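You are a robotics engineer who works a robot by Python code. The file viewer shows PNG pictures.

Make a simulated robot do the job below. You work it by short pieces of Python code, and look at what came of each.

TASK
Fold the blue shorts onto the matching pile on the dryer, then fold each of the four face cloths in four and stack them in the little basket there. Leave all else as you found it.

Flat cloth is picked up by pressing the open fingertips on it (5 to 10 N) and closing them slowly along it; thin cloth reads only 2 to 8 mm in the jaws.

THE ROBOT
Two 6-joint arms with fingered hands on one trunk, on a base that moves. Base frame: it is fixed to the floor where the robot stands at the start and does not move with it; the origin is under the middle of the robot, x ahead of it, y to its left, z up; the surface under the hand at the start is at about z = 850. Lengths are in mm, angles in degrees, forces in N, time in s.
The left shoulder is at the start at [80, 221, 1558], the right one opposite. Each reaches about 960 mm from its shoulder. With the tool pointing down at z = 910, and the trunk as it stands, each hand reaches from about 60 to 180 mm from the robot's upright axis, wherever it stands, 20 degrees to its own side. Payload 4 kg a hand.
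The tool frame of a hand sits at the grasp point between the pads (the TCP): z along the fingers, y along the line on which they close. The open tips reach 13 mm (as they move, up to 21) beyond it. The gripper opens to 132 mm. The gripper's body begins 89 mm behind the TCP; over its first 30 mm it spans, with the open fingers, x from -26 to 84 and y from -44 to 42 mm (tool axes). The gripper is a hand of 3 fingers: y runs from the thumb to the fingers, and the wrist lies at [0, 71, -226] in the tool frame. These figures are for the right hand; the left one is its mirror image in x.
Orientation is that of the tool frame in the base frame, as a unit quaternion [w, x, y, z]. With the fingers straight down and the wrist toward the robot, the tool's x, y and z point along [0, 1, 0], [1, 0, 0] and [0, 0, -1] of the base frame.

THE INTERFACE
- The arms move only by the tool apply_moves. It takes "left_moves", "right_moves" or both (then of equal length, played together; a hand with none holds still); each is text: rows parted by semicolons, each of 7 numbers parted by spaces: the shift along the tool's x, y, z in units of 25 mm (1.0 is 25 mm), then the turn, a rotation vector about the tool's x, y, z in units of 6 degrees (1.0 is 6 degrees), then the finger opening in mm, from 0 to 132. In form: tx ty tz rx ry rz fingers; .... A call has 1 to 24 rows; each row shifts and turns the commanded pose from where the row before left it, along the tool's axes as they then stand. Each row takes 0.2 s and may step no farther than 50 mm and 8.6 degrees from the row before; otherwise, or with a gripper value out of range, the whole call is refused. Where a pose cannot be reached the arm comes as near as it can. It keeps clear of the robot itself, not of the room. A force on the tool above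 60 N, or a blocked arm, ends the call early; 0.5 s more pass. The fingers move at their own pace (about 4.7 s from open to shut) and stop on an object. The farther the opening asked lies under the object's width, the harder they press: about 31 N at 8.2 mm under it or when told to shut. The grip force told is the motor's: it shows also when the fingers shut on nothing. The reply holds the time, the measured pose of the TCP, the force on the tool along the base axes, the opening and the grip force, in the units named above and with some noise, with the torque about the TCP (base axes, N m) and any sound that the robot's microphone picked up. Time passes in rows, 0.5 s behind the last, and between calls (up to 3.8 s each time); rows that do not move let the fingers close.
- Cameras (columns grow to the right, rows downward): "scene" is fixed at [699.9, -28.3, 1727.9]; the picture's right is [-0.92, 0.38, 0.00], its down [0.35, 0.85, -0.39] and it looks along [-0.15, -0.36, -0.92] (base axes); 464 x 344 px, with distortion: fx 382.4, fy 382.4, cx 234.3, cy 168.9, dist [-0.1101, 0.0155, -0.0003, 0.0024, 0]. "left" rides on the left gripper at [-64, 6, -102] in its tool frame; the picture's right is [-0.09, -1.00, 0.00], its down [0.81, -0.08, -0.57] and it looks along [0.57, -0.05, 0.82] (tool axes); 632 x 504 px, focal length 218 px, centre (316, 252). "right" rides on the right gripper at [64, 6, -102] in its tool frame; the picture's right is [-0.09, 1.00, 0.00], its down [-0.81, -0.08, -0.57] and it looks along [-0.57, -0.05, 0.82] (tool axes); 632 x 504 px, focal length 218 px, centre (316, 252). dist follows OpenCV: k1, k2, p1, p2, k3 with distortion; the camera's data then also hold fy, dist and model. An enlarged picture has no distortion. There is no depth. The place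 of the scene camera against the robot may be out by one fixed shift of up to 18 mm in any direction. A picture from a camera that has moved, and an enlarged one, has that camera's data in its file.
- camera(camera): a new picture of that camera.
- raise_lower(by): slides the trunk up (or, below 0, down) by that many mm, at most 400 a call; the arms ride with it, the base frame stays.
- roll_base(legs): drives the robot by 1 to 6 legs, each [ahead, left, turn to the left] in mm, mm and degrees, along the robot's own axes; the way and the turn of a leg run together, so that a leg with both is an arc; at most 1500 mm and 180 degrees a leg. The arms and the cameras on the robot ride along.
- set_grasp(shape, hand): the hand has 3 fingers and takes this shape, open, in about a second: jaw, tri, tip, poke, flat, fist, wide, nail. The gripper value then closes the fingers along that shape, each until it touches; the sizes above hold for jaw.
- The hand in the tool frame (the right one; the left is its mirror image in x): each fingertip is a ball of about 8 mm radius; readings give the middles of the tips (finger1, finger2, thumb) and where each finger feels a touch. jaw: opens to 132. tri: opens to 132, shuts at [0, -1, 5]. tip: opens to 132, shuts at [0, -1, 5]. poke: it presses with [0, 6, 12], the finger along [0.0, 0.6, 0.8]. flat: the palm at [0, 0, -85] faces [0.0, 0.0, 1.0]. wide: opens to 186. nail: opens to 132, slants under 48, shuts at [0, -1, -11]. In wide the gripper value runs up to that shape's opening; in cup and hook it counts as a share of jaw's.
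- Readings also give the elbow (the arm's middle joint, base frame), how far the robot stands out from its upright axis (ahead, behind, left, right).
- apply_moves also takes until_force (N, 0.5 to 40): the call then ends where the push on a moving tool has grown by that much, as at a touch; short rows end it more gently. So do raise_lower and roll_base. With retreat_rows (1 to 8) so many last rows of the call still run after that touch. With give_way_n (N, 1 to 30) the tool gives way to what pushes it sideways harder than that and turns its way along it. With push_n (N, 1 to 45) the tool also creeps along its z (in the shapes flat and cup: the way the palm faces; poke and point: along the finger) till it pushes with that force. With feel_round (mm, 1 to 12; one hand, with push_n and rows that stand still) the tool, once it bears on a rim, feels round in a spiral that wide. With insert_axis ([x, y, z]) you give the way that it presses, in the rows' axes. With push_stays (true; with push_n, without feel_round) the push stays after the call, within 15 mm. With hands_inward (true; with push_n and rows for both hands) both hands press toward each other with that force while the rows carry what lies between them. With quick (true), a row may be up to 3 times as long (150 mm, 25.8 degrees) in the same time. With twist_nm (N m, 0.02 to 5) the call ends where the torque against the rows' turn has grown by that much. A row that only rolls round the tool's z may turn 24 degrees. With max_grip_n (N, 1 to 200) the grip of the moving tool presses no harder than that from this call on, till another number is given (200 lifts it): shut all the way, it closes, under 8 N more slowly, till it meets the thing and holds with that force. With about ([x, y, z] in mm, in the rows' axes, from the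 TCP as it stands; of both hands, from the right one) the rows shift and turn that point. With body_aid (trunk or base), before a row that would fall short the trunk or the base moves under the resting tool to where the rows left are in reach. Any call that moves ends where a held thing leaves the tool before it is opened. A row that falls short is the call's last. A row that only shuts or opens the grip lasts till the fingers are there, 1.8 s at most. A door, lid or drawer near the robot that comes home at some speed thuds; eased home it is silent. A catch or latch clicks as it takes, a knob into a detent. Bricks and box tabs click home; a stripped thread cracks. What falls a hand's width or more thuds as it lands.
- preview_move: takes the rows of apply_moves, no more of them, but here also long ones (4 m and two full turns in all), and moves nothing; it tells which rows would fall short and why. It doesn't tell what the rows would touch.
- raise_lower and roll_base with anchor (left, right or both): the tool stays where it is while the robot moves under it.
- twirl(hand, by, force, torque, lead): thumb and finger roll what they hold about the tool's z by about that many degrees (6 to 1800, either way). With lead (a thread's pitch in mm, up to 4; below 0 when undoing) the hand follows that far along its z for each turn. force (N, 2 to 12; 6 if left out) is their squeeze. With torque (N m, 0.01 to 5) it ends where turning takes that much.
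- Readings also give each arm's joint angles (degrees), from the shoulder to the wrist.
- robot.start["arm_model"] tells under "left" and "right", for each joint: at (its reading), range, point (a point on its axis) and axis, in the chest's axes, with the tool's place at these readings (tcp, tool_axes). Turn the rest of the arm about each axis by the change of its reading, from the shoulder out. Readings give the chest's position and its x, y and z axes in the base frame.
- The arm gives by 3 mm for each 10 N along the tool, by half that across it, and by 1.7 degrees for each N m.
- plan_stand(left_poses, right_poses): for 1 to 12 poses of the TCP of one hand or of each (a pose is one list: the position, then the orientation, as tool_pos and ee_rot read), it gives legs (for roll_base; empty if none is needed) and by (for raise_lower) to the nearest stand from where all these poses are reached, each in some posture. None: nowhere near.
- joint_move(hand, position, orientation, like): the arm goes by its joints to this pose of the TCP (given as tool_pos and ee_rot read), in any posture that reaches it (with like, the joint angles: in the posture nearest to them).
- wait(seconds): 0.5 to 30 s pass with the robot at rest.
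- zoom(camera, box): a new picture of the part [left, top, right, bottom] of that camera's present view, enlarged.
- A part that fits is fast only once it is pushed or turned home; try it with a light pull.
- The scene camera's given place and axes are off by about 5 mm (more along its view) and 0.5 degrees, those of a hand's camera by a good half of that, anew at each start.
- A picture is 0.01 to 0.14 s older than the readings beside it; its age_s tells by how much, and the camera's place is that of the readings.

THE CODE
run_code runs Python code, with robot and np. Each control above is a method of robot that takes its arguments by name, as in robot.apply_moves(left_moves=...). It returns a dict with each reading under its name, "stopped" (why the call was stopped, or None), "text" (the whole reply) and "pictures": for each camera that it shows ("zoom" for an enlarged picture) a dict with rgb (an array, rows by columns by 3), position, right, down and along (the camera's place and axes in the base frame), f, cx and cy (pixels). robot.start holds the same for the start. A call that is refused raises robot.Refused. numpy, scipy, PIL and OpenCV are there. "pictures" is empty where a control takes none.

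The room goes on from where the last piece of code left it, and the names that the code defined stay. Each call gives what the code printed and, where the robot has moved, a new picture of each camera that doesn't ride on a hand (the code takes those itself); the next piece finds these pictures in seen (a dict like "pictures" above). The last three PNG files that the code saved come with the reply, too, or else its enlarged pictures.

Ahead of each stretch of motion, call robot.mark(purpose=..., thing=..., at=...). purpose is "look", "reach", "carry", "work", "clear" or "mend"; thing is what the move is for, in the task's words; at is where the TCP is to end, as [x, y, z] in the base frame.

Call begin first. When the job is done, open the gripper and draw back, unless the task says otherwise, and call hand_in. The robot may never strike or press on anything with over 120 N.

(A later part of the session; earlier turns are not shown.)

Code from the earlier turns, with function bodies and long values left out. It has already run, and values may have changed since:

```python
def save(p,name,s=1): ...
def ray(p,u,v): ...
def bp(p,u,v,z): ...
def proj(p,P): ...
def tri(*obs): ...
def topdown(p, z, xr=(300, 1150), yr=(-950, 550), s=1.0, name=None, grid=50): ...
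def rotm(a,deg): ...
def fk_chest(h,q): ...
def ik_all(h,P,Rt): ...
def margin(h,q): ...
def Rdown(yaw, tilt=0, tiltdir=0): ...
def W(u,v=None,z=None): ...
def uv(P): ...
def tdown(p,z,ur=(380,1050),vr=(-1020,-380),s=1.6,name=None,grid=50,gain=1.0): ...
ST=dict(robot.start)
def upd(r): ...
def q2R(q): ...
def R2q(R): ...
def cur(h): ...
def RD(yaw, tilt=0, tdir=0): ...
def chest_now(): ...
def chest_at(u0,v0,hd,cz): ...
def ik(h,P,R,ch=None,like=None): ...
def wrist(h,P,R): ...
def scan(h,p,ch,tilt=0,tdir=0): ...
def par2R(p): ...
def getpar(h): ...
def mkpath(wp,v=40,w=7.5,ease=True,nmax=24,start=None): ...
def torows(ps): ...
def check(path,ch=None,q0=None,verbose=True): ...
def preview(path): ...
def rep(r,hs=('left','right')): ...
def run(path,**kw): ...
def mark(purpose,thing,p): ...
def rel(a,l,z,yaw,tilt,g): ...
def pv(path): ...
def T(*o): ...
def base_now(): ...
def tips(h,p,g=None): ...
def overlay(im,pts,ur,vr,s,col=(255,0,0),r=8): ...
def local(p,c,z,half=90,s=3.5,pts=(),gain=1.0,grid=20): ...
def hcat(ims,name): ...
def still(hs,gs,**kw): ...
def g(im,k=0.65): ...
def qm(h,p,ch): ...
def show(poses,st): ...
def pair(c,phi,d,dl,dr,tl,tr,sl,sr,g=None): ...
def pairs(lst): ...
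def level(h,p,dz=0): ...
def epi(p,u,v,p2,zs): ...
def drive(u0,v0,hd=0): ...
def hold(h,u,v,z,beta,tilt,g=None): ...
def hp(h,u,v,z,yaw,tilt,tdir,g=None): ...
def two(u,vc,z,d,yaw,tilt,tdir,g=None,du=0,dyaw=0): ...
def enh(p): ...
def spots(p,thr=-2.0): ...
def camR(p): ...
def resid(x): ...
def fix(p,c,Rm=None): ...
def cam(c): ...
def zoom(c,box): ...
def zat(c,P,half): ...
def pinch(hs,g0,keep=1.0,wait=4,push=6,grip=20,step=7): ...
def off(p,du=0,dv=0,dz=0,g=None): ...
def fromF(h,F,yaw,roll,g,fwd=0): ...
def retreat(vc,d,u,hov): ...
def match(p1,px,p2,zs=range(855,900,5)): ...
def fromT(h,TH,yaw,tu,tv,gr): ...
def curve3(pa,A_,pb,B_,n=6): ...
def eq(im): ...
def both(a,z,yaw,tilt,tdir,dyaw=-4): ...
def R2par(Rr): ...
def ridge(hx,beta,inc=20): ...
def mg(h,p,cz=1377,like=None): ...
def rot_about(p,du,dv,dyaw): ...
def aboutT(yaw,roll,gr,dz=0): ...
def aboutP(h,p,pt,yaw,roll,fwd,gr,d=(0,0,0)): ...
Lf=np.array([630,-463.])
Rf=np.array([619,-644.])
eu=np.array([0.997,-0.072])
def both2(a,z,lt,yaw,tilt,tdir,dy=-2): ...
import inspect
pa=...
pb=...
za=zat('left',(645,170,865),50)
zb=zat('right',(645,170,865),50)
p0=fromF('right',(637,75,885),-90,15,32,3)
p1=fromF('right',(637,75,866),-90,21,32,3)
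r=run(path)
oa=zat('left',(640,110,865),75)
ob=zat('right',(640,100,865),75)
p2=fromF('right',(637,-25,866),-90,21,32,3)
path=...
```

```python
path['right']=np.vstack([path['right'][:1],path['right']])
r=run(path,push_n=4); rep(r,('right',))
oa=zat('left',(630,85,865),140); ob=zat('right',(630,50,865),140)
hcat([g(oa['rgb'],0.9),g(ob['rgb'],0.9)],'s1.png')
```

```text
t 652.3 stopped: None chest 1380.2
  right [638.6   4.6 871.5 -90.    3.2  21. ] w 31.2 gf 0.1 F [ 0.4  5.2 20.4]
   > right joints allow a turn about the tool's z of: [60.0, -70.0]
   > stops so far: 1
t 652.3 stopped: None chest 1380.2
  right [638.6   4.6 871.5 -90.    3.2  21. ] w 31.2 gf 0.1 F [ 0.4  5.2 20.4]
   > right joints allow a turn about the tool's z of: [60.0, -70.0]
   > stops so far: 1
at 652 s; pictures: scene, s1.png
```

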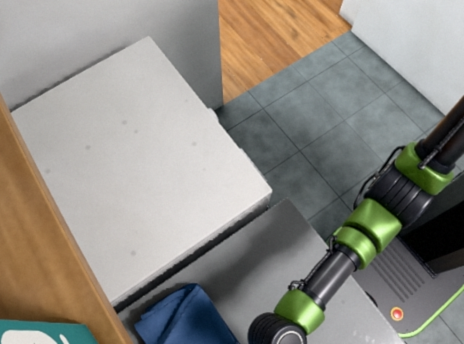

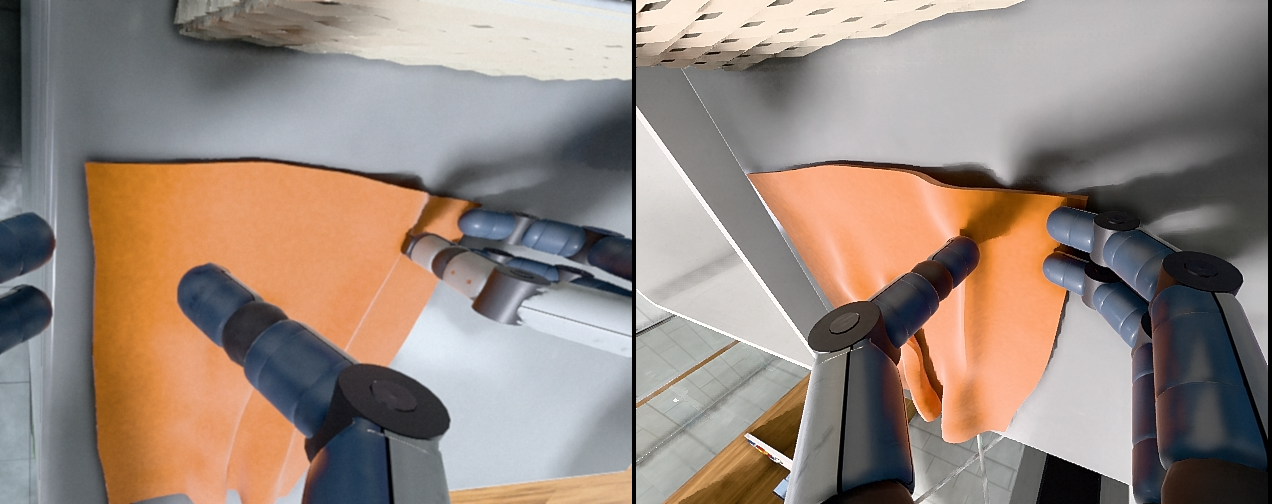

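```python
print('FL',T((oa,86,163),(ob,748-636,174)),uv(bp(oa,86,163,855)))
print('left edge',[np.round(uv(bp(oa,x,y,855))[:2],0).tolist() for x,y in [(86,163),(89,210),(94,260),(94,350)]])
print('far edge',[np.round(uv(bp(oa,x,y,856))[:2],0).tolist() for x,y in [(120,163),(160,163),(200,162)]])
print('FR',uv(bp(ob,1087-636,199,855)))
print('right edge',[np.round(uv(bp(ob,x-636,y,855))[:2],0).tolist() for x,y in [(1068,295),(1055,340),(1040,370)]])
print('far edge',[np.round(uv(bp(ob,x-636,y,856))[:2],0).tolist() for x,y in [(1050,197),(1000,192),(950,187)]])
print(getpar('right'), np.round([uv(t) for t in tips('right',getpar('right'))],1))
za=zat('left',(640,20,865),60); zb=zat('right',(640,15,865),65)
hcat([g(za['rgb'],1.0),g(zb['rgb'],1.0)],'s1.png')
```

```text
FL (array([668.8, 216. , 854.3]), [0.1, 0.1]) [668.77360843 216.11525787 855.        ]
left edge [[669.0, 216.0], [646.0, 213.0], [620.0, 209.0], [564.0, 205.0]]
far edge [[670.0, 200.0], [671.0, 180.0], [673.0, 159.0]]
FR [660.15220117 -24.03153943 855.        ]
right edge [[607.0, -18.0], [569.0, -12.0], [535.0, -2.0]]
far edge [[661.0, -8.0], [662.0, 15.0], [664.0, 43.0]]
[638.59393539   4.56461164 871.5        -90.0364843    3.20758301  20.96918226  32.        ] [[651.1 -16.2 858.9]
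 [627.1 -15.9 857.6]
 [638.6  28.4 876.4]]
at 652 s; pictures: s1.png
```

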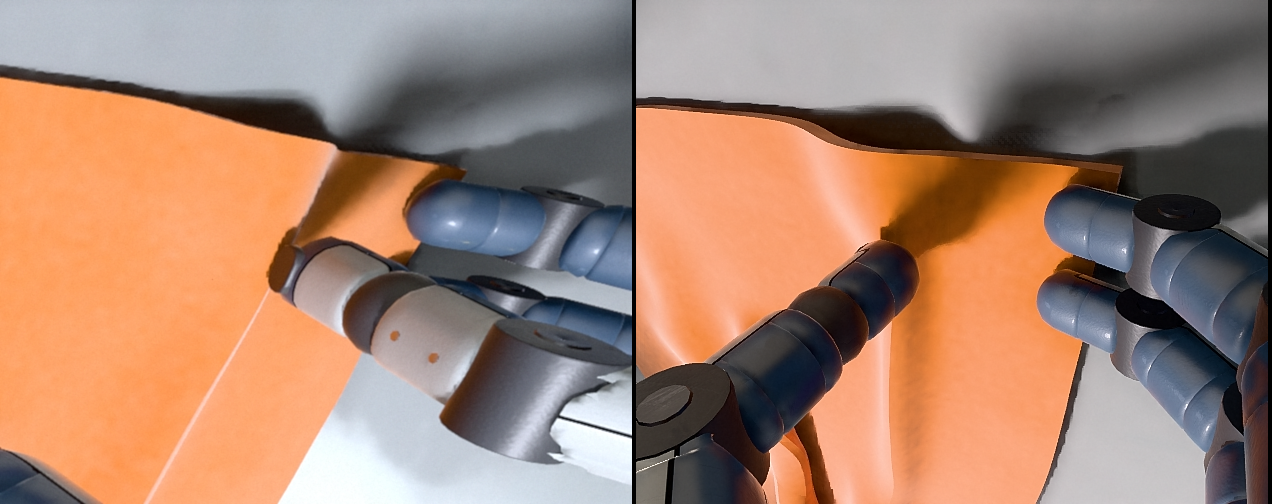

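```python
pR1=fromF('right',(638,-15.5,865),-90,15,32,3); pR2=fromF('right',(638,-15.5,865.5),-90,-2,32,3)
pL1=fromF('left',(646,206,892),95,-2,33,5); pL2=fromF('left',(646,206,866),95,-2,33,5)
wp={'left':[tuple(pL1),tuple(pL2)],'right':[tuple(pR1),tuple(pR2)]}
path=mkpath(wp,v=16,w=4)
check(path); pv(path)
print(np.round(path['right'],1))
```

```text
left 12 rows, max [14.3  2.7] margins [6, 7, 9, 11, 13, 15, 16, 17, 18, 18, 18, 18] jump 3 end q [  4.  25.   0.  78.  39. -96.  95.]
right 12 rows, max [1.6 3.6] margins [33, 33, 33, 32, 32, 32, 32, 31, 31, 31, 30, 30] jump 4 end q [-18.  29.   0.  71.  35. -84. 110.]
preview: every row is in reach
[[638.6   4.6 871.5 -90.    3.2  21.   32. ]
 [638.5   4.6 872.  -90.    3.2  20.9  32. ]
 [638.3   4.8 873.  -90.    3.2  20.8  32. ]
 [638.1   5.  874.1 -90.    3.1  20.3  32. ]
 [637.9   5.3 874.9 -90.    3.1  19.4  32. ]
 [637.7   5.7 875.6 -90.    3.   18.1  32. ]
 [637.6   6.2 876.  -90.    3.   16.   32. ]
 [637.6   6.8 875.7 -90.    3.   12.7  32. ]
 [637.6   7.3 874.5 -90.    3.    9.1  32. ]
 [637.6   7.8 873.1 -90.    3.    5.5  32. ]
 [637.7   8.2 871.5 -90.    3.    1.9  32. ]
 [637.7   8.5 870.3 -90.    3.   -0.7  32. ]
 [637.8   8.7 869.7 -90.    3.   -2.   32. ]]
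at 652 s; pictures: scene
```

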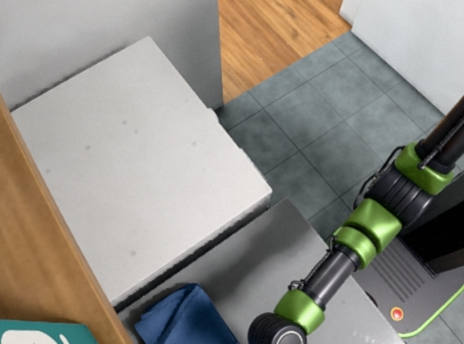

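```python
mark('reach','orange face cloth, far corners',pL2)
r=run(path); rep(r)
za=zat('left',(645,180,860),60); zb=zat('right',(640,10,860),60)
hcat([g(za['rgb'],1.0),g(zb['rgb'],1.0)],'s1.png')
for h in ('left','right'): print(np.round([uv(t) for t in tips(h,getpar(h))],1))
```

```text
t 656.1 stopped: None chest 1380.1
  left [648.2 181.5 869.7  94.8   4.6   1.9] w 32.6 gf 0.0 F [-0.4 -0.3 -0.1]
  right [637.5   7.  864.9 -89.9   3.   -1.8] w 25.8 gf 0.7 F [ 0.7 -0.5 11.7]
   > left joints allow a turn about the tool's z of: [30.0, -70.0]
   > right joints allow a turn about the tool's z of: [50.0, -70.0]
   > stops so far: 1
t 656.1 stopped: None chest 1380.1
  left [648.2 181.5 869.7  94.8   4.6   1.9] w 32.6 gf 0.0 F [-0.4 -0.3 -0.1]
  right [637.5   7.  864.9 -89.9   3.   -1.8] w 25.8 gf 0.7 F [ 0.7 -0.5 11.7]
   > left joints allow a turn about the tool's z of: [30.0, -70.0]
   > right joints allow a turn about the tool's z of: [50.0, -70.0]
   > stops so far: 1
[[634.6 205.1 864.3]
 [658.5 207.1 866.3]
 [650.7 157.3 865.1]]
[[649.8 -17.1 861.3]
 [625.8 -17.2 860.1]
 [637.7  30.8 860.1]]
at 656 s; pictures: scene, s1.png
```

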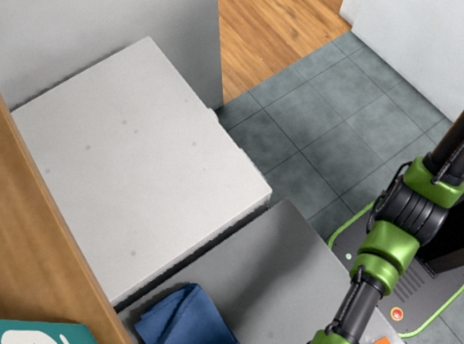

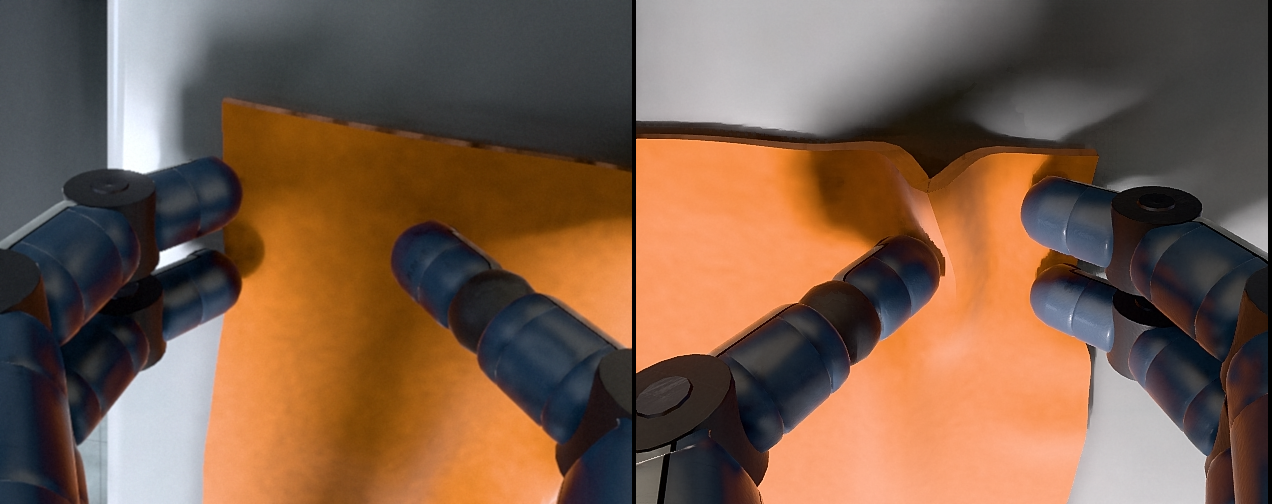

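```python
print('left',[np.round(uv(bp(za,x,y,855))[:2],1).tolist() for x,y in [(224,102),(223,240),(212,370),(205,480),(400,135),(600,167)]])
print('right',[np.round(uv(bp(zb,x-636,y,855))[:2],1).tolist() for x,y in [(1097,156),(1092,360),(1085,450)]])
```

```text
left [[674.7, 206.1], [641.8, 202.8], [600.8, 201.6], [555.5, 199.5], [674.7, 166.9], [675.9, 120.3]]
right [[658.7, -24.4], [598.6, -26.4], [560.0, -26.1]]
at 656 s; pictures: none, as the robot has not moved
```

```python
mark('work','orange face cloth, pinch far-right corner',getpar('right'))
r=pinch(('right',),26,keep=0.9,wait=2,push=6,grip=20)
za=zat('left',(650,175,860),60); zb=zat('right',(640,10,860),60)
hcat([g(za['rgb'],1.0),g(zb['rgb'],1.0)],'s1.png')
```

```text
t 658.4 stopped: None chest 1380.1
  right [636.8  17.2 864.  -89.9   2.8  -2.2] w 12.6 gf 19.9 F [-0.2 -0.9  7.7]
   > left_mean force: [-0.29, -0.21, -0.16]
   > right_mean force: [0.36, -1.16, 6.34]
   > right joints allow a turn about the tool's z of: [50.0, -290.0]
   > stops so far: 1
[[[12.0, 10.1, 3.1], [-12.4, 10.6, 2.9], [0.1, -6.6, 0.0]]]
at 658 s; pictures: scene, s1.png
```

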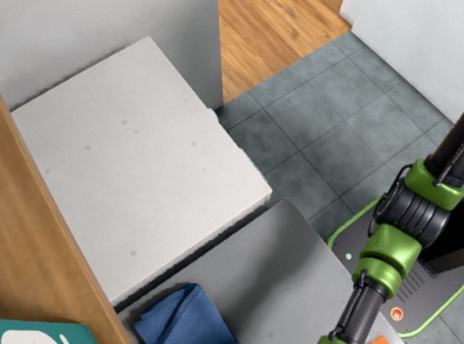

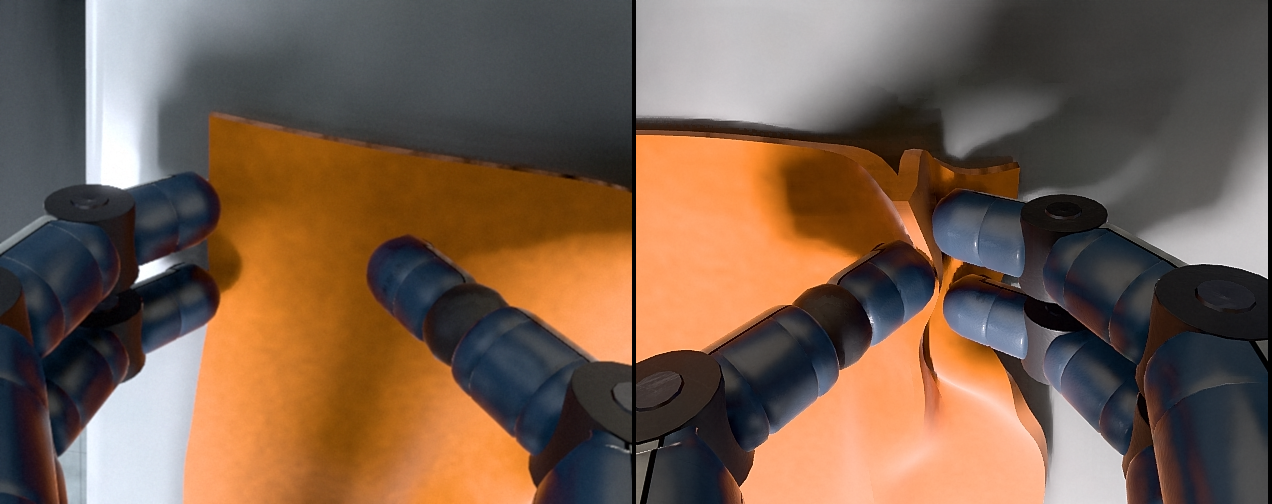

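```python
E=np.array([uv(bp(za,x,y,855))[:2] for x,y in [(210,115),(208,250),(195,380),(400,150)]]); print(np.round(E,1))
Cn=E[0]; 
F=(Cn[0]-25.5, np.interp(Cn[0]-25.5,E[[1,0],0],E[[1,0],1])-7.5)
print(F)
pL1=fromF('left',(F[0],F[1]+3,871),95,-1,33,5); pL2=fromF('left',(F[0],F[1],865),95,-2,33,5)
path=mkpath({'left':[tuple(pL1),tuple(pL2)]},v=6,w=4)
check(path); pv(path)
mark('reach','orange face cloth, far-left corner',pL2)
r=run(path); rep(r,('left',))
za=zat('left',(650,175,860),60); c=cam('left')
hcat([g(za['rgb'],0.8),g(c['rgb'],0.8)],'s1.png')
print(np.round([uv(t) for t in tips('left',getpar('left'))],1))
```

```text
[[675.9 204.3]
 [643.4 201.1]
 [602.1 200.2]
 [676.  161.4]]
(np.float64(650.3604980937542), np.float64(194.28509399231532))
left 6 rows, max [4.5 0.5] margins [18, 18, 18, 19, 19, 19] jump 1 end q [  2.  25.   0.  77.  38. -95.  96.]
preview: every row is in reach
t 659.9 stopped: None chest 1380.1
  left [652.  170.2 870.   94.8   4.7   2.1] w 32.6 gf 0.0 F [-0.1 -0.4 -0.1]
   > left joints allow a turn about the tool's z of: [30.0, -70.0]
   > stops so far: 1
t 659.9 stopped: None chest 1380.1
  left [652.  170.2 870.   94.8   4.7   2.1] w 32.6 gf 0.0 F [-0.1 -0.4 -0.1]
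   > left joints allow a turn about the tool's z of: [30.0, -70.0]
   > stops so far: 1
[[638.4 193.8 864.7]
 [662.2 195.8 866.8]
 [654.4 145.9 865.3]]
at 660 s; pictures: scene, s1.png
```

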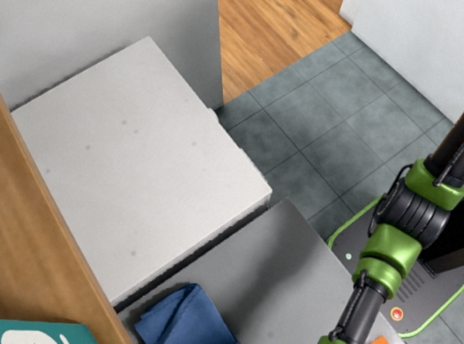

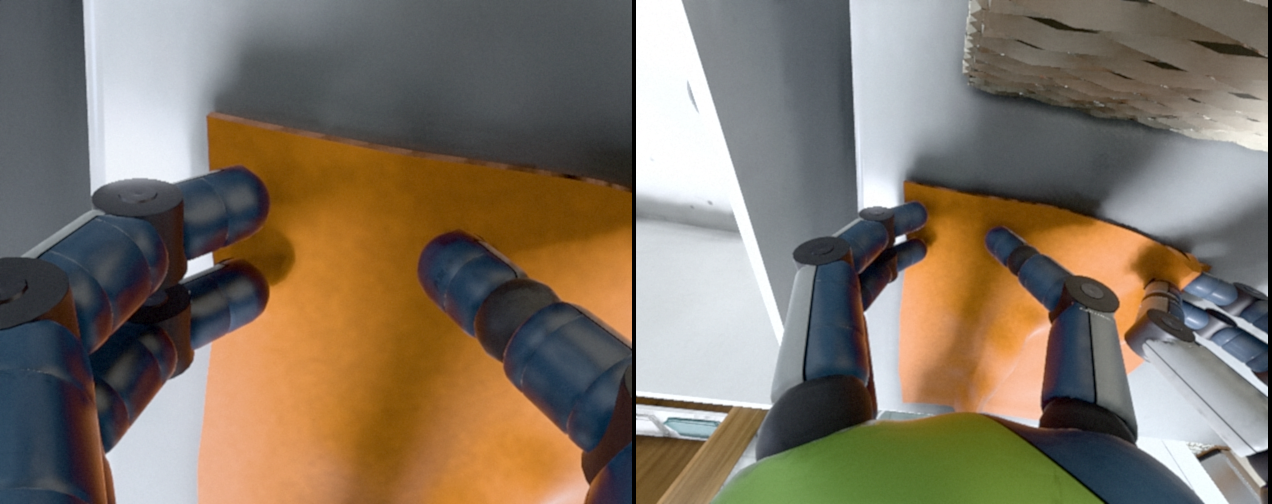

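```python
mark('work','orange face cloth, pinch far-left corner',getpar('left'))
r=pinch(('left',),33,keep=0.7,wait=4,push=7,grip=20)
za=zat('left',(650,165,860),60); c=cam('left')
hcat([g(za['rgb'],0.8),g(c['rgb'],0.8)],'s1.png')
```

```text
t 662.8 stopped: None chest 1380.1
  left [654.4 158.7 864.1  94.8   4.8   2.3] w 13.4 gf 20.3 F [-0.   1.7  7.3]
   > left_mean force: [-0.47, 1.82, 7.45]
   > right_mean force: [0.79, -0.68, 7.1]
   > left joints allow a turn about the tool's z of: [40.0, -70.0]
   > stops so far: 1
[[[-12.3, 10.7, 3.9], [11.6, 10.7, 3.0], [-0.9, -6.5, -0.2]]]
at 663 s; pictures: scene, s1.png
```

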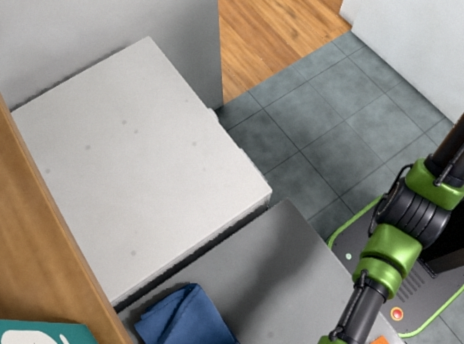

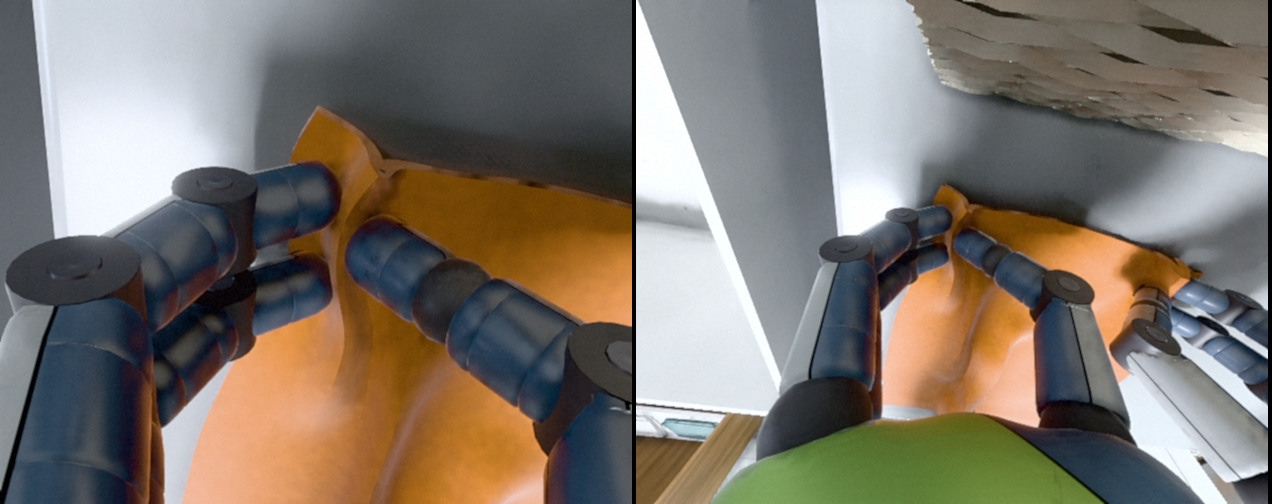

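```python
import dis
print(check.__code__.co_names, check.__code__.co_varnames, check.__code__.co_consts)
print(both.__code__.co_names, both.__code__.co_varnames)
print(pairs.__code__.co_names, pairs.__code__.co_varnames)
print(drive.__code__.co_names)
dis.dis(both)
print([k for k in ST.keys()])
print(Lf,Rf,eu)
```

```text
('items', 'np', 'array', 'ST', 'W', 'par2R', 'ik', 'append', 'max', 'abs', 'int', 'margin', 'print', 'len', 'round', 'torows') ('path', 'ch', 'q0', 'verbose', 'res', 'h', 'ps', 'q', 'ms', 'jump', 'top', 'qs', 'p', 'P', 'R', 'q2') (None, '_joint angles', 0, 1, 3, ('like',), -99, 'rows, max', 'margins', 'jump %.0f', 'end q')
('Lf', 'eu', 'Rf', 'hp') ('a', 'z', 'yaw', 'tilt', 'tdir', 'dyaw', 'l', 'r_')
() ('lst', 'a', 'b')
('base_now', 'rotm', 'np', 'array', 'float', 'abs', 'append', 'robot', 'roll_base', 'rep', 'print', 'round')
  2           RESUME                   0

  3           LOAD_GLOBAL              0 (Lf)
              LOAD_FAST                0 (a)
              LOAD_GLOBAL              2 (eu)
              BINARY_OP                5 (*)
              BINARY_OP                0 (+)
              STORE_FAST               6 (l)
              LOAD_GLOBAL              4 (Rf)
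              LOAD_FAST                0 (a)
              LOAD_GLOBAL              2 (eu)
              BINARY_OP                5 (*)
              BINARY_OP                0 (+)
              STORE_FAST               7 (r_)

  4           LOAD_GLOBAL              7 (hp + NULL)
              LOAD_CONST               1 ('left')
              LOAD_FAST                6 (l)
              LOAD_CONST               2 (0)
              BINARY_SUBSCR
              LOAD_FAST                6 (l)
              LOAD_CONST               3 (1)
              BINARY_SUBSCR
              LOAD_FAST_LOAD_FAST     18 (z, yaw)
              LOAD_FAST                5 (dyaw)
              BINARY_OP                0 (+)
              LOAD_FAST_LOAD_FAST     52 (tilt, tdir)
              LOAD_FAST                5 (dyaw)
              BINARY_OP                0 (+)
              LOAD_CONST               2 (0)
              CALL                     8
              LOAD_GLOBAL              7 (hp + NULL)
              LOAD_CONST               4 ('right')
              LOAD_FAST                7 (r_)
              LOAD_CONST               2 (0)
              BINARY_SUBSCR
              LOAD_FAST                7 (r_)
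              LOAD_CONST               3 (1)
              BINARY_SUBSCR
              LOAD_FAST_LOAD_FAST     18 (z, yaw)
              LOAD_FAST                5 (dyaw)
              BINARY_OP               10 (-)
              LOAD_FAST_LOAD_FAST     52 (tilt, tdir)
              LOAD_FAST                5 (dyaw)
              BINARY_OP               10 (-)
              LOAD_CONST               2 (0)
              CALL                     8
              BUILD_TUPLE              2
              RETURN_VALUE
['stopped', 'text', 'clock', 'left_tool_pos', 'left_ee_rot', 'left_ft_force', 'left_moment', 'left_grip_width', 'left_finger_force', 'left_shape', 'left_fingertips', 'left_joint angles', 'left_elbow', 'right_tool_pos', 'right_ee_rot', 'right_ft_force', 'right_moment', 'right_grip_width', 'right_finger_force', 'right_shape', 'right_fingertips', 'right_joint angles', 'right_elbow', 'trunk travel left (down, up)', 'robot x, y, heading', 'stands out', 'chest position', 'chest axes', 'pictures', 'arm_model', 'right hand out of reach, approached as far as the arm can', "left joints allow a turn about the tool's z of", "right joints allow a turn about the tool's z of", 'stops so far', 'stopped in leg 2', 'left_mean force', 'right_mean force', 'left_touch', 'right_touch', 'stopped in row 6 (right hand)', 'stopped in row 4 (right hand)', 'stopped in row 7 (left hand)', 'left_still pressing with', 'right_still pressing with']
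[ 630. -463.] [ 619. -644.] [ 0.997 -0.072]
at 663 s; pictures: none, as the robot has not moved
```

```python
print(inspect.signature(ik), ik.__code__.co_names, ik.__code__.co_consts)
print(ST['chest position'],ST['chest axes'],ST['trunk travel left (down, up)'])
dis.dis(ik)
```

```text
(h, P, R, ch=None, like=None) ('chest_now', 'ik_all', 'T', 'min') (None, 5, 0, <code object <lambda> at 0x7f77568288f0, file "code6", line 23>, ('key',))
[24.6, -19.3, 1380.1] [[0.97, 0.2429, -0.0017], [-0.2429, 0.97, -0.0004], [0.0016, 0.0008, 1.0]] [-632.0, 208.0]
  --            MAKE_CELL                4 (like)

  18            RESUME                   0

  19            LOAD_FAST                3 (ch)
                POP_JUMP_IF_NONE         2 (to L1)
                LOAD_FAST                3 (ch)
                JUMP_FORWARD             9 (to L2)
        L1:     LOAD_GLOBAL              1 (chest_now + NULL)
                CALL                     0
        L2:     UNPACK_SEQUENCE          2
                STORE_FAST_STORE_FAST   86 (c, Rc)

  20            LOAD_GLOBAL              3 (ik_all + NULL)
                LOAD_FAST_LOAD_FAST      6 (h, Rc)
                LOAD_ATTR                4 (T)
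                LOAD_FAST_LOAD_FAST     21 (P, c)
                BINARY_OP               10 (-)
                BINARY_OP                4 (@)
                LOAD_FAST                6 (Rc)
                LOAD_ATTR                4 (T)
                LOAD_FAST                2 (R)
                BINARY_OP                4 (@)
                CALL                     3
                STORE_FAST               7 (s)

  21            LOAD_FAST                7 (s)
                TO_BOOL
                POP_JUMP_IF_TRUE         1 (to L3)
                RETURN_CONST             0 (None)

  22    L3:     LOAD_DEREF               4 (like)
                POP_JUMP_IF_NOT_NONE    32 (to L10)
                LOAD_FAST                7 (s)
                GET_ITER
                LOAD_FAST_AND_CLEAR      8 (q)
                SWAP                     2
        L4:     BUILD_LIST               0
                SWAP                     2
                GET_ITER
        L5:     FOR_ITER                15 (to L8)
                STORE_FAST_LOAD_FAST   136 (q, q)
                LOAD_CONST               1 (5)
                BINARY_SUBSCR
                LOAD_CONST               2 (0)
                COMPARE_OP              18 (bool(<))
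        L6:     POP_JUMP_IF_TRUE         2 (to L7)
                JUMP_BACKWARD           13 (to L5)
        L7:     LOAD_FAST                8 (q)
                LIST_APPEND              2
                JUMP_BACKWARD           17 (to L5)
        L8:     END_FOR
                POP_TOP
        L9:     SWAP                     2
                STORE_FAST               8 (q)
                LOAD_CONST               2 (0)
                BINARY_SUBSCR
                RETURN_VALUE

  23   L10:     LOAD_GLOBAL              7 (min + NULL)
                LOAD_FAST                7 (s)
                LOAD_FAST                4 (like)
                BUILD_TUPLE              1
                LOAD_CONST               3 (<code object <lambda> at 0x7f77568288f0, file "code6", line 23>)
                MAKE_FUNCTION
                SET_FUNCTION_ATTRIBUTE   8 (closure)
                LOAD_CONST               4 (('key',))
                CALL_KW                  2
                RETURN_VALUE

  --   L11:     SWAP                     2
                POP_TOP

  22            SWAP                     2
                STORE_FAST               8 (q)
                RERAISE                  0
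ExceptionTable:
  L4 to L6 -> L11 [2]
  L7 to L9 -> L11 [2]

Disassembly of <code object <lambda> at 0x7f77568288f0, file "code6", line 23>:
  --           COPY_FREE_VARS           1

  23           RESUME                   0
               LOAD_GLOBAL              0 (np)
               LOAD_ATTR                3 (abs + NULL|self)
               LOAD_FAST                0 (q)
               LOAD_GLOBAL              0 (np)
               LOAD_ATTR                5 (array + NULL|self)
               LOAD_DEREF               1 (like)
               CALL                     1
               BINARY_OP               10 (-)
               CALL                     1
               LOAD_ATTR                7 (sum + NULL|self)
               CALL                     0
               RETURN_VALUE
at 663 s; pictures: none, as the robot has not moved
```

```python
c0,Rc0=chest_now()
def seq(ub,vc,d=150):
    # ub: depth at which the cloth hangs
    s1=[two(ub+5,vc,1128,d,45,66,-45),two(ub,vc,1100,d,45,66,-45),two(ub+8,vc,1076,d,45,66,-45),two(ub+50,vc,1056,d,45,66,-45),two(ub+126,vc,1002,d,36,62,-45),two(ub+164,vc,960,d,22,58,-45)]
    for a_,z,yw,t_,td in [(88,962,-22,52,-52),(54,951,-52,52,-57),(25,931,-66,52,-58),(9,908,-72,51,-58),(2,888,-75,50,-58)]:
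        s1.append(two(ub+20+a_,vc,z,d+10,yw,t_,td))
    return s1
def marg(s1,dz):
    out={}
    for i,h in enumerate(('left','right')):
        q=np.array(ST[h+'_joint angles']); ms=[]
        for pr in s1:
            p=pr[i]; 
            q2=ik(h,W(*p[:3]),par2R(*p[3:6]),(c0+np.array([0,0,dz]),Rc0),q)
            if q2 is None: ms.append(-99)
            else: q=q2; ms.append(int(margin(h,q)))
        out[h]=ms
    return out
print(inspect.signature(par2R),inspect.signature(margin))
for ub in (490,520,550):
  for dz in (0,60,127,190):
    try: print(ub,dz,marg(seq(ub,-20),dz))
    except Exception as e: print(e); break
```

```text
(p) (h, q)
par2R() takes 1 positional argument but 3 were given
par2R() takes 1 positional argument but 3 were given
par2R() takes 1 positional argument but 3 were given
at 663 s; pictures: none, as the robot has not moved
```

```python
def marg(s1,dz):
    out={}
    for i,h in enumerate(('left','right')):
        q=np.array(ST[h+'_joint angles']); ms=[]
        for pr in s1:
            p=np.array([x if x is not None else 0 for x in pr[i]],float)
            q2=ik(h,W(*p[:3]),par2R(p),(c0+np.array([0,0,dz]),Rc0),q)
            if q2 is None: ms.append(-99)
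            else: q=q2; ms.append(int(margin(h,q)))
        out[h]=ms
    return out
for ub in (490,520,550):
  for dz in (0,60,127,190):
    print(ub,dz,marg(seq(ub,-20),dz))
```

```text
490 0 {'left': [7, 8, 9, 10, 10, 8, -4, 1, 9, 16, 20], 'right': [7, 8, 9, 11, 10, 8, -4, 1, 10, 16, 20]}
490 60 {'left': [9, 10, 11, 13, 14, 14, 3, 10, 20, 26, 30], 'right': [9, 10, 12, 13, 14, 14, 3, 10, 20, 26, 30]}
490 127 {'left': [12, 13, 14, 16, 18, 21, 13, 21, 31, 37, 41], 'right': [12, 13, 15, 17, 19, 21, 13, 21, 31, 37, 41]}
490 190 {'left': [15, 16, 17, 19, 23, 29, 23, 32, 41, 48, 52], 'right': [15, 16, 18, 20, 24, 29, 23, 32, 41, 48, 52]}
520 0 {'left': [8, 8, 9, 11, 11, 10, -3, 2, 10, 16, 20], 'right': [8, 9, 10, 11, 11, 10, -3, 2, 10, 16, 20]}
520 60 {'left': [10, 11, 12, 14, 14, 15, 5, 11, 20, 26, 30], 'right': [10, 11, 12, 14, 15, 15, 5, 11, 20, 26, 30]}
520 127 {'left': [12, 14, 15, 17, 19, 23, 15, 22, 31, 37, 41], 'right': [13, 14, 15, 17, 20, 23, 14, 22, 31, 37, 41]}
520 190 {'left': [15, 17, 18, 20, 25, 32, 25, 33, 42, 48, 52], 'right': [16, 17, 18, 20, 25, 31, 25, 33, 42, 48, 52]}
550 0 {'left': [8, 9, 10, 12, 12, 11, -1, 4, 11, 17, 21], 'right': [9, 9, 10, 12, 12, 11, -1, 3, 11, 17, 21]}
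550 60 {'left': [10, 11, 13, 14, 16, 17, 7, 13, 21, 27, 31], 'right': [11, 12, 13, 15, 16, 17, 6, 13, 21, 27, 31]}
550 127 {'left': [13, 14, 16, 18, 21, 25, 17, 24, 32, 38, 42], 'right': [13, 15, 16, 18, 21, 25, 16, 23, 32, 38, 42]}
550 190 {'left': [16, 17, 19, 21, 26, 20, 27, 34, 43, 49, 53], 'right': [16, 18, 19, 21, 26, 27, 27, 34, 43, 49, 53]}
at 663 s; pictures: none, as the robot has not moved
```

```python
L0=getpar('left'); R0=getpar('right')
w1=(tuple(off(L0,-6,0,22,0)),tuple(off(R0,-2,0,22,0)))
lst=[w1,two(612,62,935,144,74,22,-45,0),two(560,12,980,147,54,52,-45,0),two(515,-20,1001,149,45,66,-45,0)]
wp=pairs(lst)
path=mkpath(wp,v=26,w=6.5)
check(path); pv(path)
print(np.round(np.linalg.norm(path['left'][:,:3]-path['right'][:,:3],axis=1)))
```

```text
left 16 rows, max [21.7  6.3] margins [20, 17, 13, 11, 9, 7, 6, 6, 6, 6, 7, 8, 9, 10, 12, 12] jump 6 end q [   8.   -6.    0.  117.   75. -102.   35.]
right 16 rows, max [22.1  6.3] margins [30, 28, 25, 24, 23, 22, 21, 20, 20, 19, 18, 17, 16, 15, 13, 13] jump 7 end q [   9.   -7.    0.  118.   75. -102.   35.]
preview: every row is in reach
[142. 142. 142. 142. 142. 143. 144. 144. 145. 145. 146. 146. 147. 147. 148. 149. 149.]
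at 663 s; pictures: scene
```

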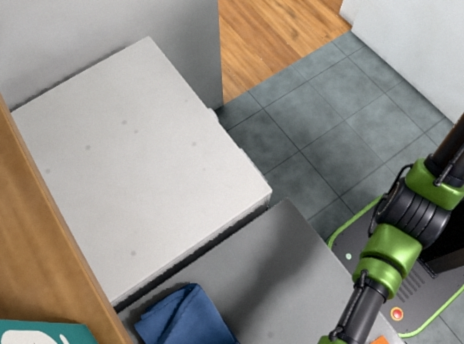

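```python
mark('work','orange face cloth, lift it to spread it',(515,-20,1128))
r=run(path); rep(r)
za=cam('left'); zb=cam('right')
hcat([g(za['rgb'],0.8),g(zb['rgb'],0.8)],'s1.png')
```

```text
t 667.2 stopped: None chest 1380.0
  left [514.4  53.5 997.   45.   46.6 -46.7] w 10.0 gf 20.3 F [ 0.   0.  -2.8]
  right [514.9 -94.3 997.  -45.3  46.8  46.4] w 10.4 gf 20.2 F [-0.8 -0.  -0.9]
   > left joints allow a turn about the tool's z of: [200.0, -130.0]
   > right joints allow a turn about the tool's z of: [130.0, -200.0]
   > stops so far: 1
t 667.2 stopped: None chest 1380.0
  left [514.4  53.5 997.   45.   46.6 -46.7] w 10.0 gf 20.3 F [ 0.   0.  -2.8]
  right [514.9 -94.3 997.  -45.3  46.8  46.4] w 10.4 gf 20.2 F [-0.8 -0.  -0.9]
   > left joints allow a turn about the tool's z of: [200.0, -130.0]
   > right joints allow a turn about the tool's z of: [130.0, -200.0]
   > stops so far: 1
at 667 s; pictures: scene, s1.png
```

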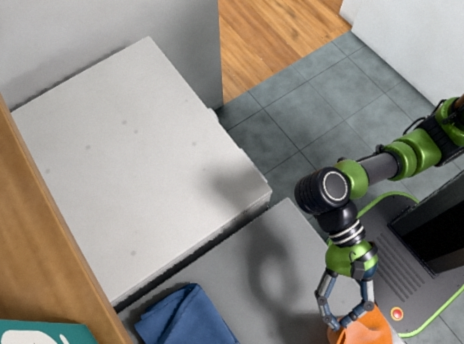

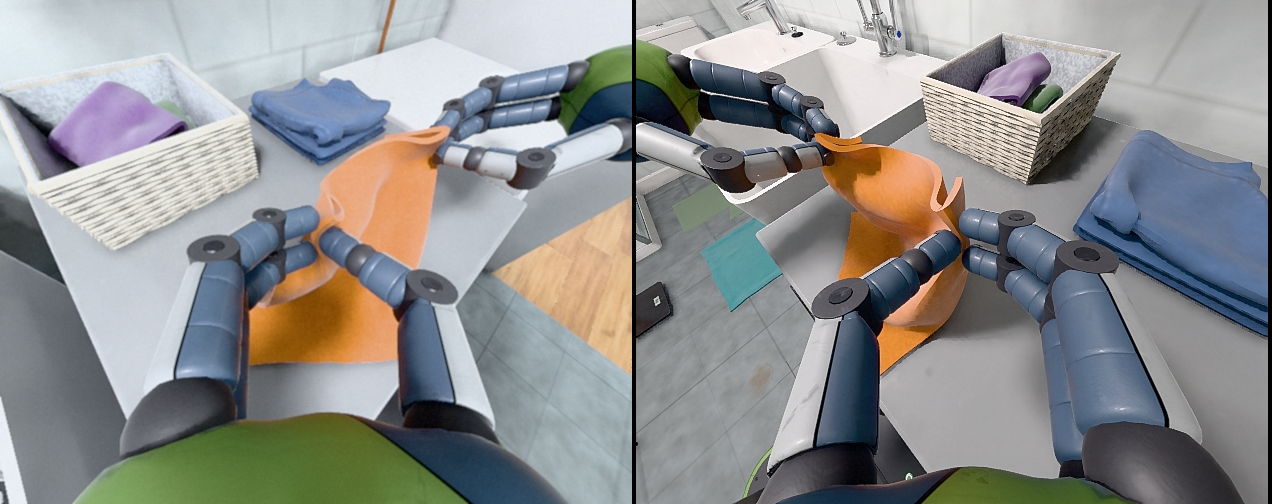

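```python
r=robot.raise_lower(by=127); rep(r)
za=cam('left'); zb=cam('right')
hcat([g(za['rgb'],0.8),g(zb['rgb'],0.8)],'s1.png')
ya=zat('left',(525,-20,1040),150); yb=zat('right',(525,-20,1040),150)
hcat([g(ya['rgb'],0.8),g(yb['rgb'],0.8)],'s2.png')
```

```text
t 669.2 stopped: None chest 1506.7
  left [ 514.4   54.  1123.5   45.    46.6  -46.7] w 10.0 gf 19.5 F [ 0.1 -0.6 -2.1]
  right [ 514.4  -93.8 1123.   -45.4   46.6   46.4] w 10.4 gf 19.7 F [-1.   0.2 -1. ]
   > stops so far: 1
at 670 s; pictures: scene, s1.png, s2.png
```

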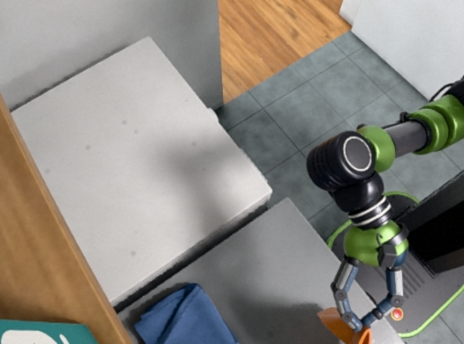

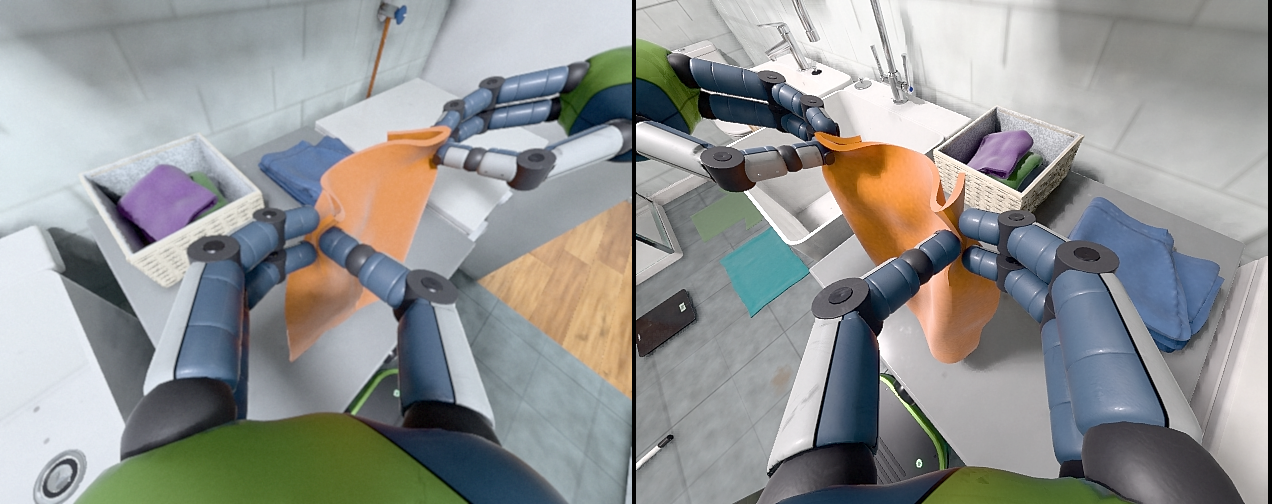

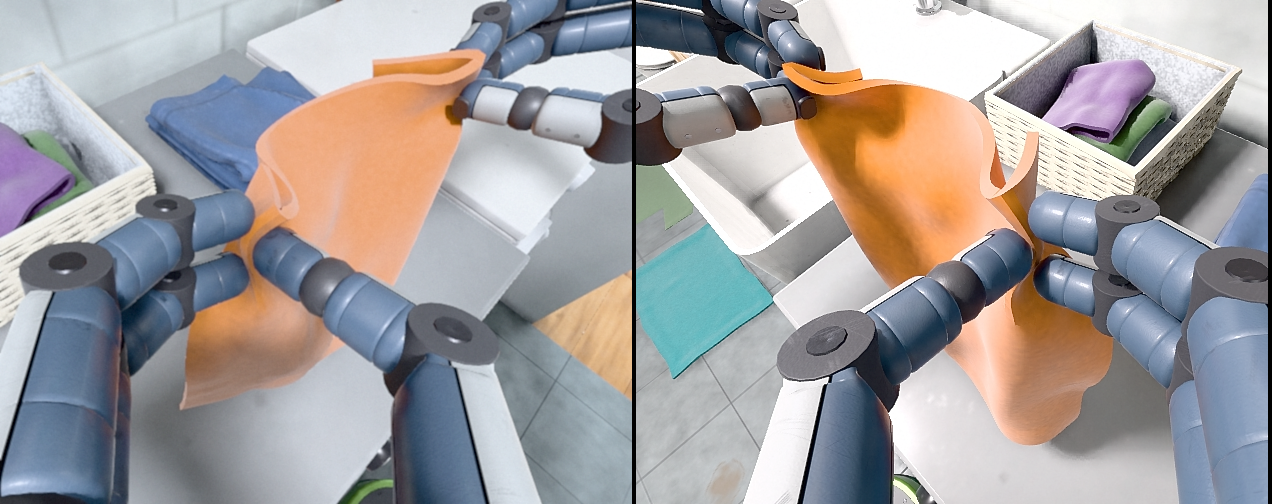

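```python
A_=[(288,214),(272,175),(260,148),(275,122),(310,100),(360,86),(420,86),(460,84),(482,62)]
B_=[(790-636,70),(810-636,88),(850-636,88),(900-636,83),(950-636,97),(980-636,120),(990-636,165),(990-636,195)]
import io,contextlib
C=curve3(ya,A_,yb,B_,12)
print(T((ya,183,406),(yb,945-636,345)))
zc=zat('left',(540,-20,900),170); zd=zat('right',(540,-20,900),170)
hcat([g(zc['rgb'],0.9),g(zd['rgb'],0.9)],'s2.png')
```

```text
(array([ 517.1,   36.6, 1128.3]), [0.3, 0.3])
(array([ 563.2,  -18.8, 1065.3]), [0.0, 0.0])
(array([ 544.1,   19.5, 1122.1]), [0.0, 0.0])
(array([ 569. ,  -10.7, 1102.9]), [0.0, 0.0])
(array([ 558.3,   -9.9, 1120.3]), [0.7, 0.7])
(array([ 552.8,  -18.4, 1126.9]), [0.7, 0.7])
(array([ 544. ,  -22.9, 1134.5]), [0.0, 0.0])
(array([ 531.5,  -20. , 1144.5]), [0.0, 0.0])
(array([ 535.5,  -58.4, 1127.3]), [0.0, 0.0])
(array([ 512.7,  -22.8, 1153.9]), [0.0, 0.0])
(array([ 505. ,  -23.9, 1158.6]), [0.0, 0.0])
(array([ 505.1,  -33.4, 1162.2]), [0.0, 0.0])
(array([528.4,  64.7, 784.8]), [30.0, 30.0])
at 673 s; pictures: s2.png
```

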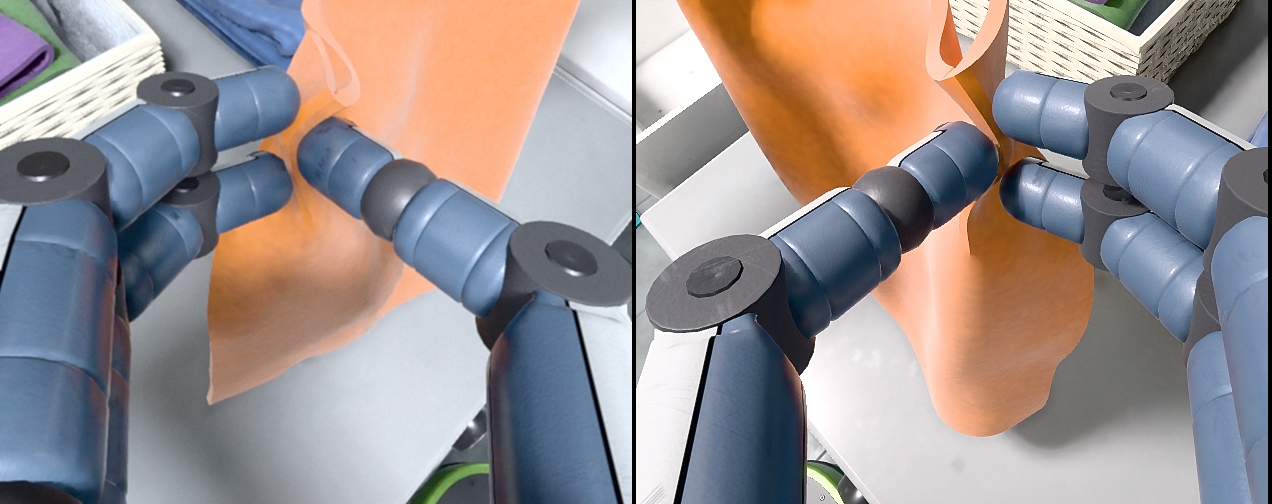

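```python
for z in (1118,1128,1138):
    print(z,'L',[np.round(uv(bp(ya,x,y,z))[:2]).tolist() for x,y in A_])
    print(z,'R',[np.round(uv(bp(yb,x,y,z))[:2]).tolist() for x,y in B_])
print('tips of flaps',T((ya,374,62),(yb,1033-636,134)), T((ya,482,58),(yb,995-636,195)))
```

```text
1118 L [[521.0, 29.0], [539.0, 20.0], [553.0, 13.0], [561.0, -3.0], [562.0, -28.0], [554.0, -56.0], [536.0, -82.0], [524.0, -101.0], [527.0, -130.0]]
1118 R [[524.0, 80.0], [522.0, 56.0], [535.0, 39.0], [552.0, 21.0], [559.0, -8.0], [556.0, -30.0], [540.0, -53.0], [529.0, -64.0]]
1128 L [[517.0, 36.0], [533.0, 28.0], [545.0, 22.0], [552.0, 7.0], [553.0, -15.0], [547.0, -41.0], [530.0, -64.0], [519.0, -82.0], [522.0, -108.0]]
1128 R [[519.0, 58.0], [518.0, 37.0], [529.0, 21.0], [544.0, 5.0], [551.0, -20.0], [548.0, -41.0], [533.0, -61.0], [523.0, -71.0]]
1138 L [[512.0, 44.0], [527.0, 36.0], [538.0, 31.0], [544.0, 17.0], [545.0, -3.0], [539.0, -26.0], [524.0, -47.0], [515.0, -63.0], [517.0, -86.0]]
1138 R [[514.0, 37.0], [513.0, 18.0], [523.0, 4.0], [537.0, -10.0], [543.0, -33.0], [540.0, -52.0], [527.0, -70.0], [518.0, -79.0]]
tips of flaps (array([ 555. ,  -62.6, 1127.4]), [0.1, 0.1]) (array([ 517.1,  -82.2, 1141.1]), [0.1, 0.1])
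at 673 s; pictures: none, as the robot has not moved
```

```python
lst=[two(500,-20,1105,166,45,66,-45,0)]
path=mkpath(pairs(lst),v=8,w=6)
check(path); pv(path)
mark('work','orange face cloth, lay it out flat',(665,-20,960))
r=run(path); rep(r)
za=cam('left'); zb=cam('right')
ya=zat('left',(520,-20,1000),170); yb=zat('right',(520,-20,1000),170)
hcat([g(ya['rgb'],0.9),g(yb['rgb'],0.9)],'s2.png')
```

```text
left 6 rows, max [6. 0.] margins [12, 12, 12, 12, 12, 11] jump 1 end q [  10.   -9.    0.  116.   75. -103.   30.]
right 6 rows, max [5.9 0.1] margins [13, 13, 13, 12, 12, 12] jump 1 end q [  11.  -10.    0.  117.   75. -103.   30.]
preview: every row is in reach
t 674.7 stopped: None chest 1506.4
  left [ 500.6   62.1 1106.1   45.    46.6  -46.7] w 10.0 gf 19.7 F [ 0.7 -1.6 -2.3]
  right [ 500.2 -103.4 1106.   -44.8   46.7   47.3] w 10.4 gf 19.7 F [-1.   0.6 -0.8]
   > left joints allow a turn about the tool's z of: [200.0, -130.0]
   > right joints allow a turn about the tool's z of: [130.0, -200.0]
   > stops so far: 1
t 674.7 stopped: None chest 1506.4
  left [ 500.6   62.1 1106.1   45.    46.6  -46.7] w 10.0 gf 19.7 F [ 0.7 -1.6 -2.3]
  right [ 500.2 -103.4 1106.   -44.8   46.7   47.3] w 10.4 gf 19.7 F [-1.   0.6 -0.8]
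   > left joints allow a turn about the tool's z of: [200.0, -130.0]
   > right joints allow a turn about the tool's z of: [130.0, -200.0]
   > stops so far: 1
at 675 s; pictures: scene, s2.png
```

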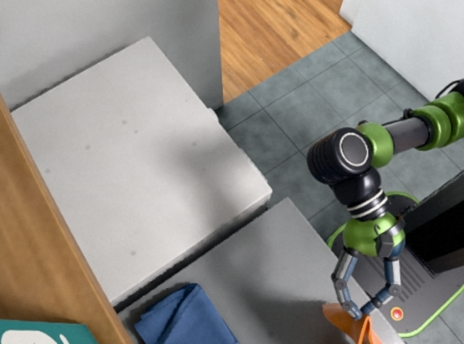

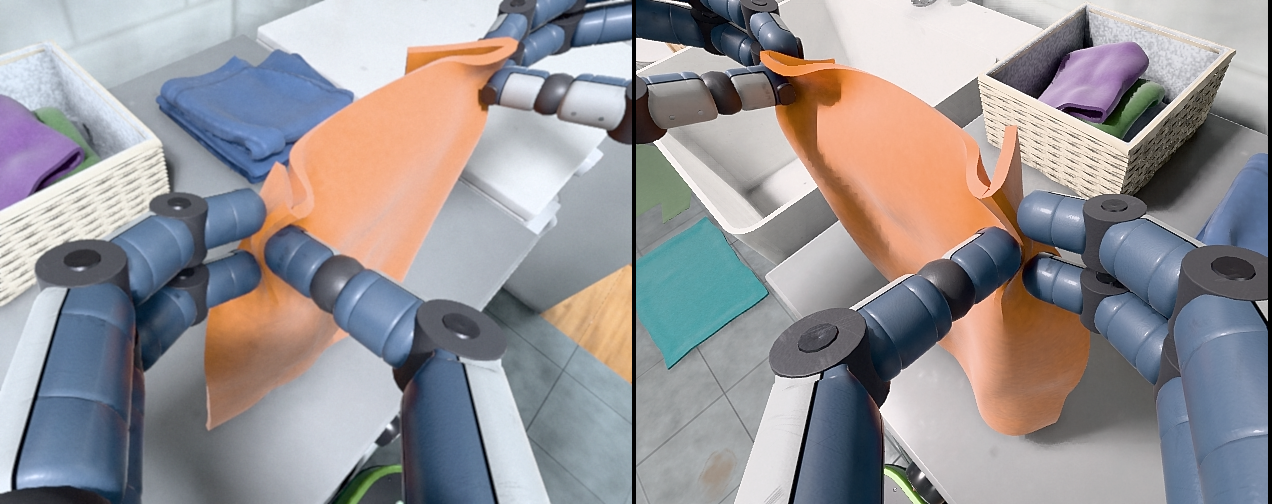

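```python
lst=[two(508,-20,1076,168,45,66,-45,0),two(550,-20,1054,168,45,66,-45,0),two(626,-20,1002,168,36,62,-45,0)]
path=mkpath(pairs(lst),v=20,w=6)
check(path); pv(path)
r=run(path); rep(r)
ya=zat('left',(570,-20,900),190); yb=zat('right',(570,-20,900),190)
hcat([g(ya['rgb'],0.9),g(yb['rgb'],0.9)],'s2.png')
```

```text
left 11 rows, max [18.7  2.7] margins [12, 12, 13, 14, 15, 16, 16, 17, 17, 17, 18] jump 4 end q [  6.  11.   0.  81.  63. -97.  11.]
right 11 rows, max [18.7  2.7] margins [12, 13, 14, 15, 15, 16, 17, 17, 17, 18, 18] jump 4 end q [  7.   9.   0.  82.  63. -97.  12.]
preview: every row is in reach
t 678.2 stopped: None chest 1506.4
  left [ 626.3   64.6 1001.6   36.    44.   -44. ] w 9.6 gf 19.8 F [ 1.  -3.4 -1.8]
  right [ 626.4 -104.3 1001.7  -35.8   43.8   43.6] w 10.2 gf 20.5 F [-1.1  2.8 -0.8]
   > left joints allow a turn about the tool's z of: [180.0, -150.0]
   > right joints allow a turn about the tool's z of: [150.0, -190.0]
   > stops so far: 1
t 678.2 stopped: None chest 1506.4
  left [ 626.3   64.6 1001.6   36.    44.   -44. ] w 9.6 gf 19.8 F [ 1.  -3.4 -1.8]
  right [ 626.4 -104.3 1001.7  -35.8   43.8   43.6] w 10.2 gf 20.5 F [-1.1  2.8 -0.8]
   > left joints allow a turn about the tool's z of: [180.0, -150.0]
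   > right joints allow a turn about the tool's z of: [150.0, -190.0]
   > stops so far: 1
at 678 s; pictures: scene, s2.png
```

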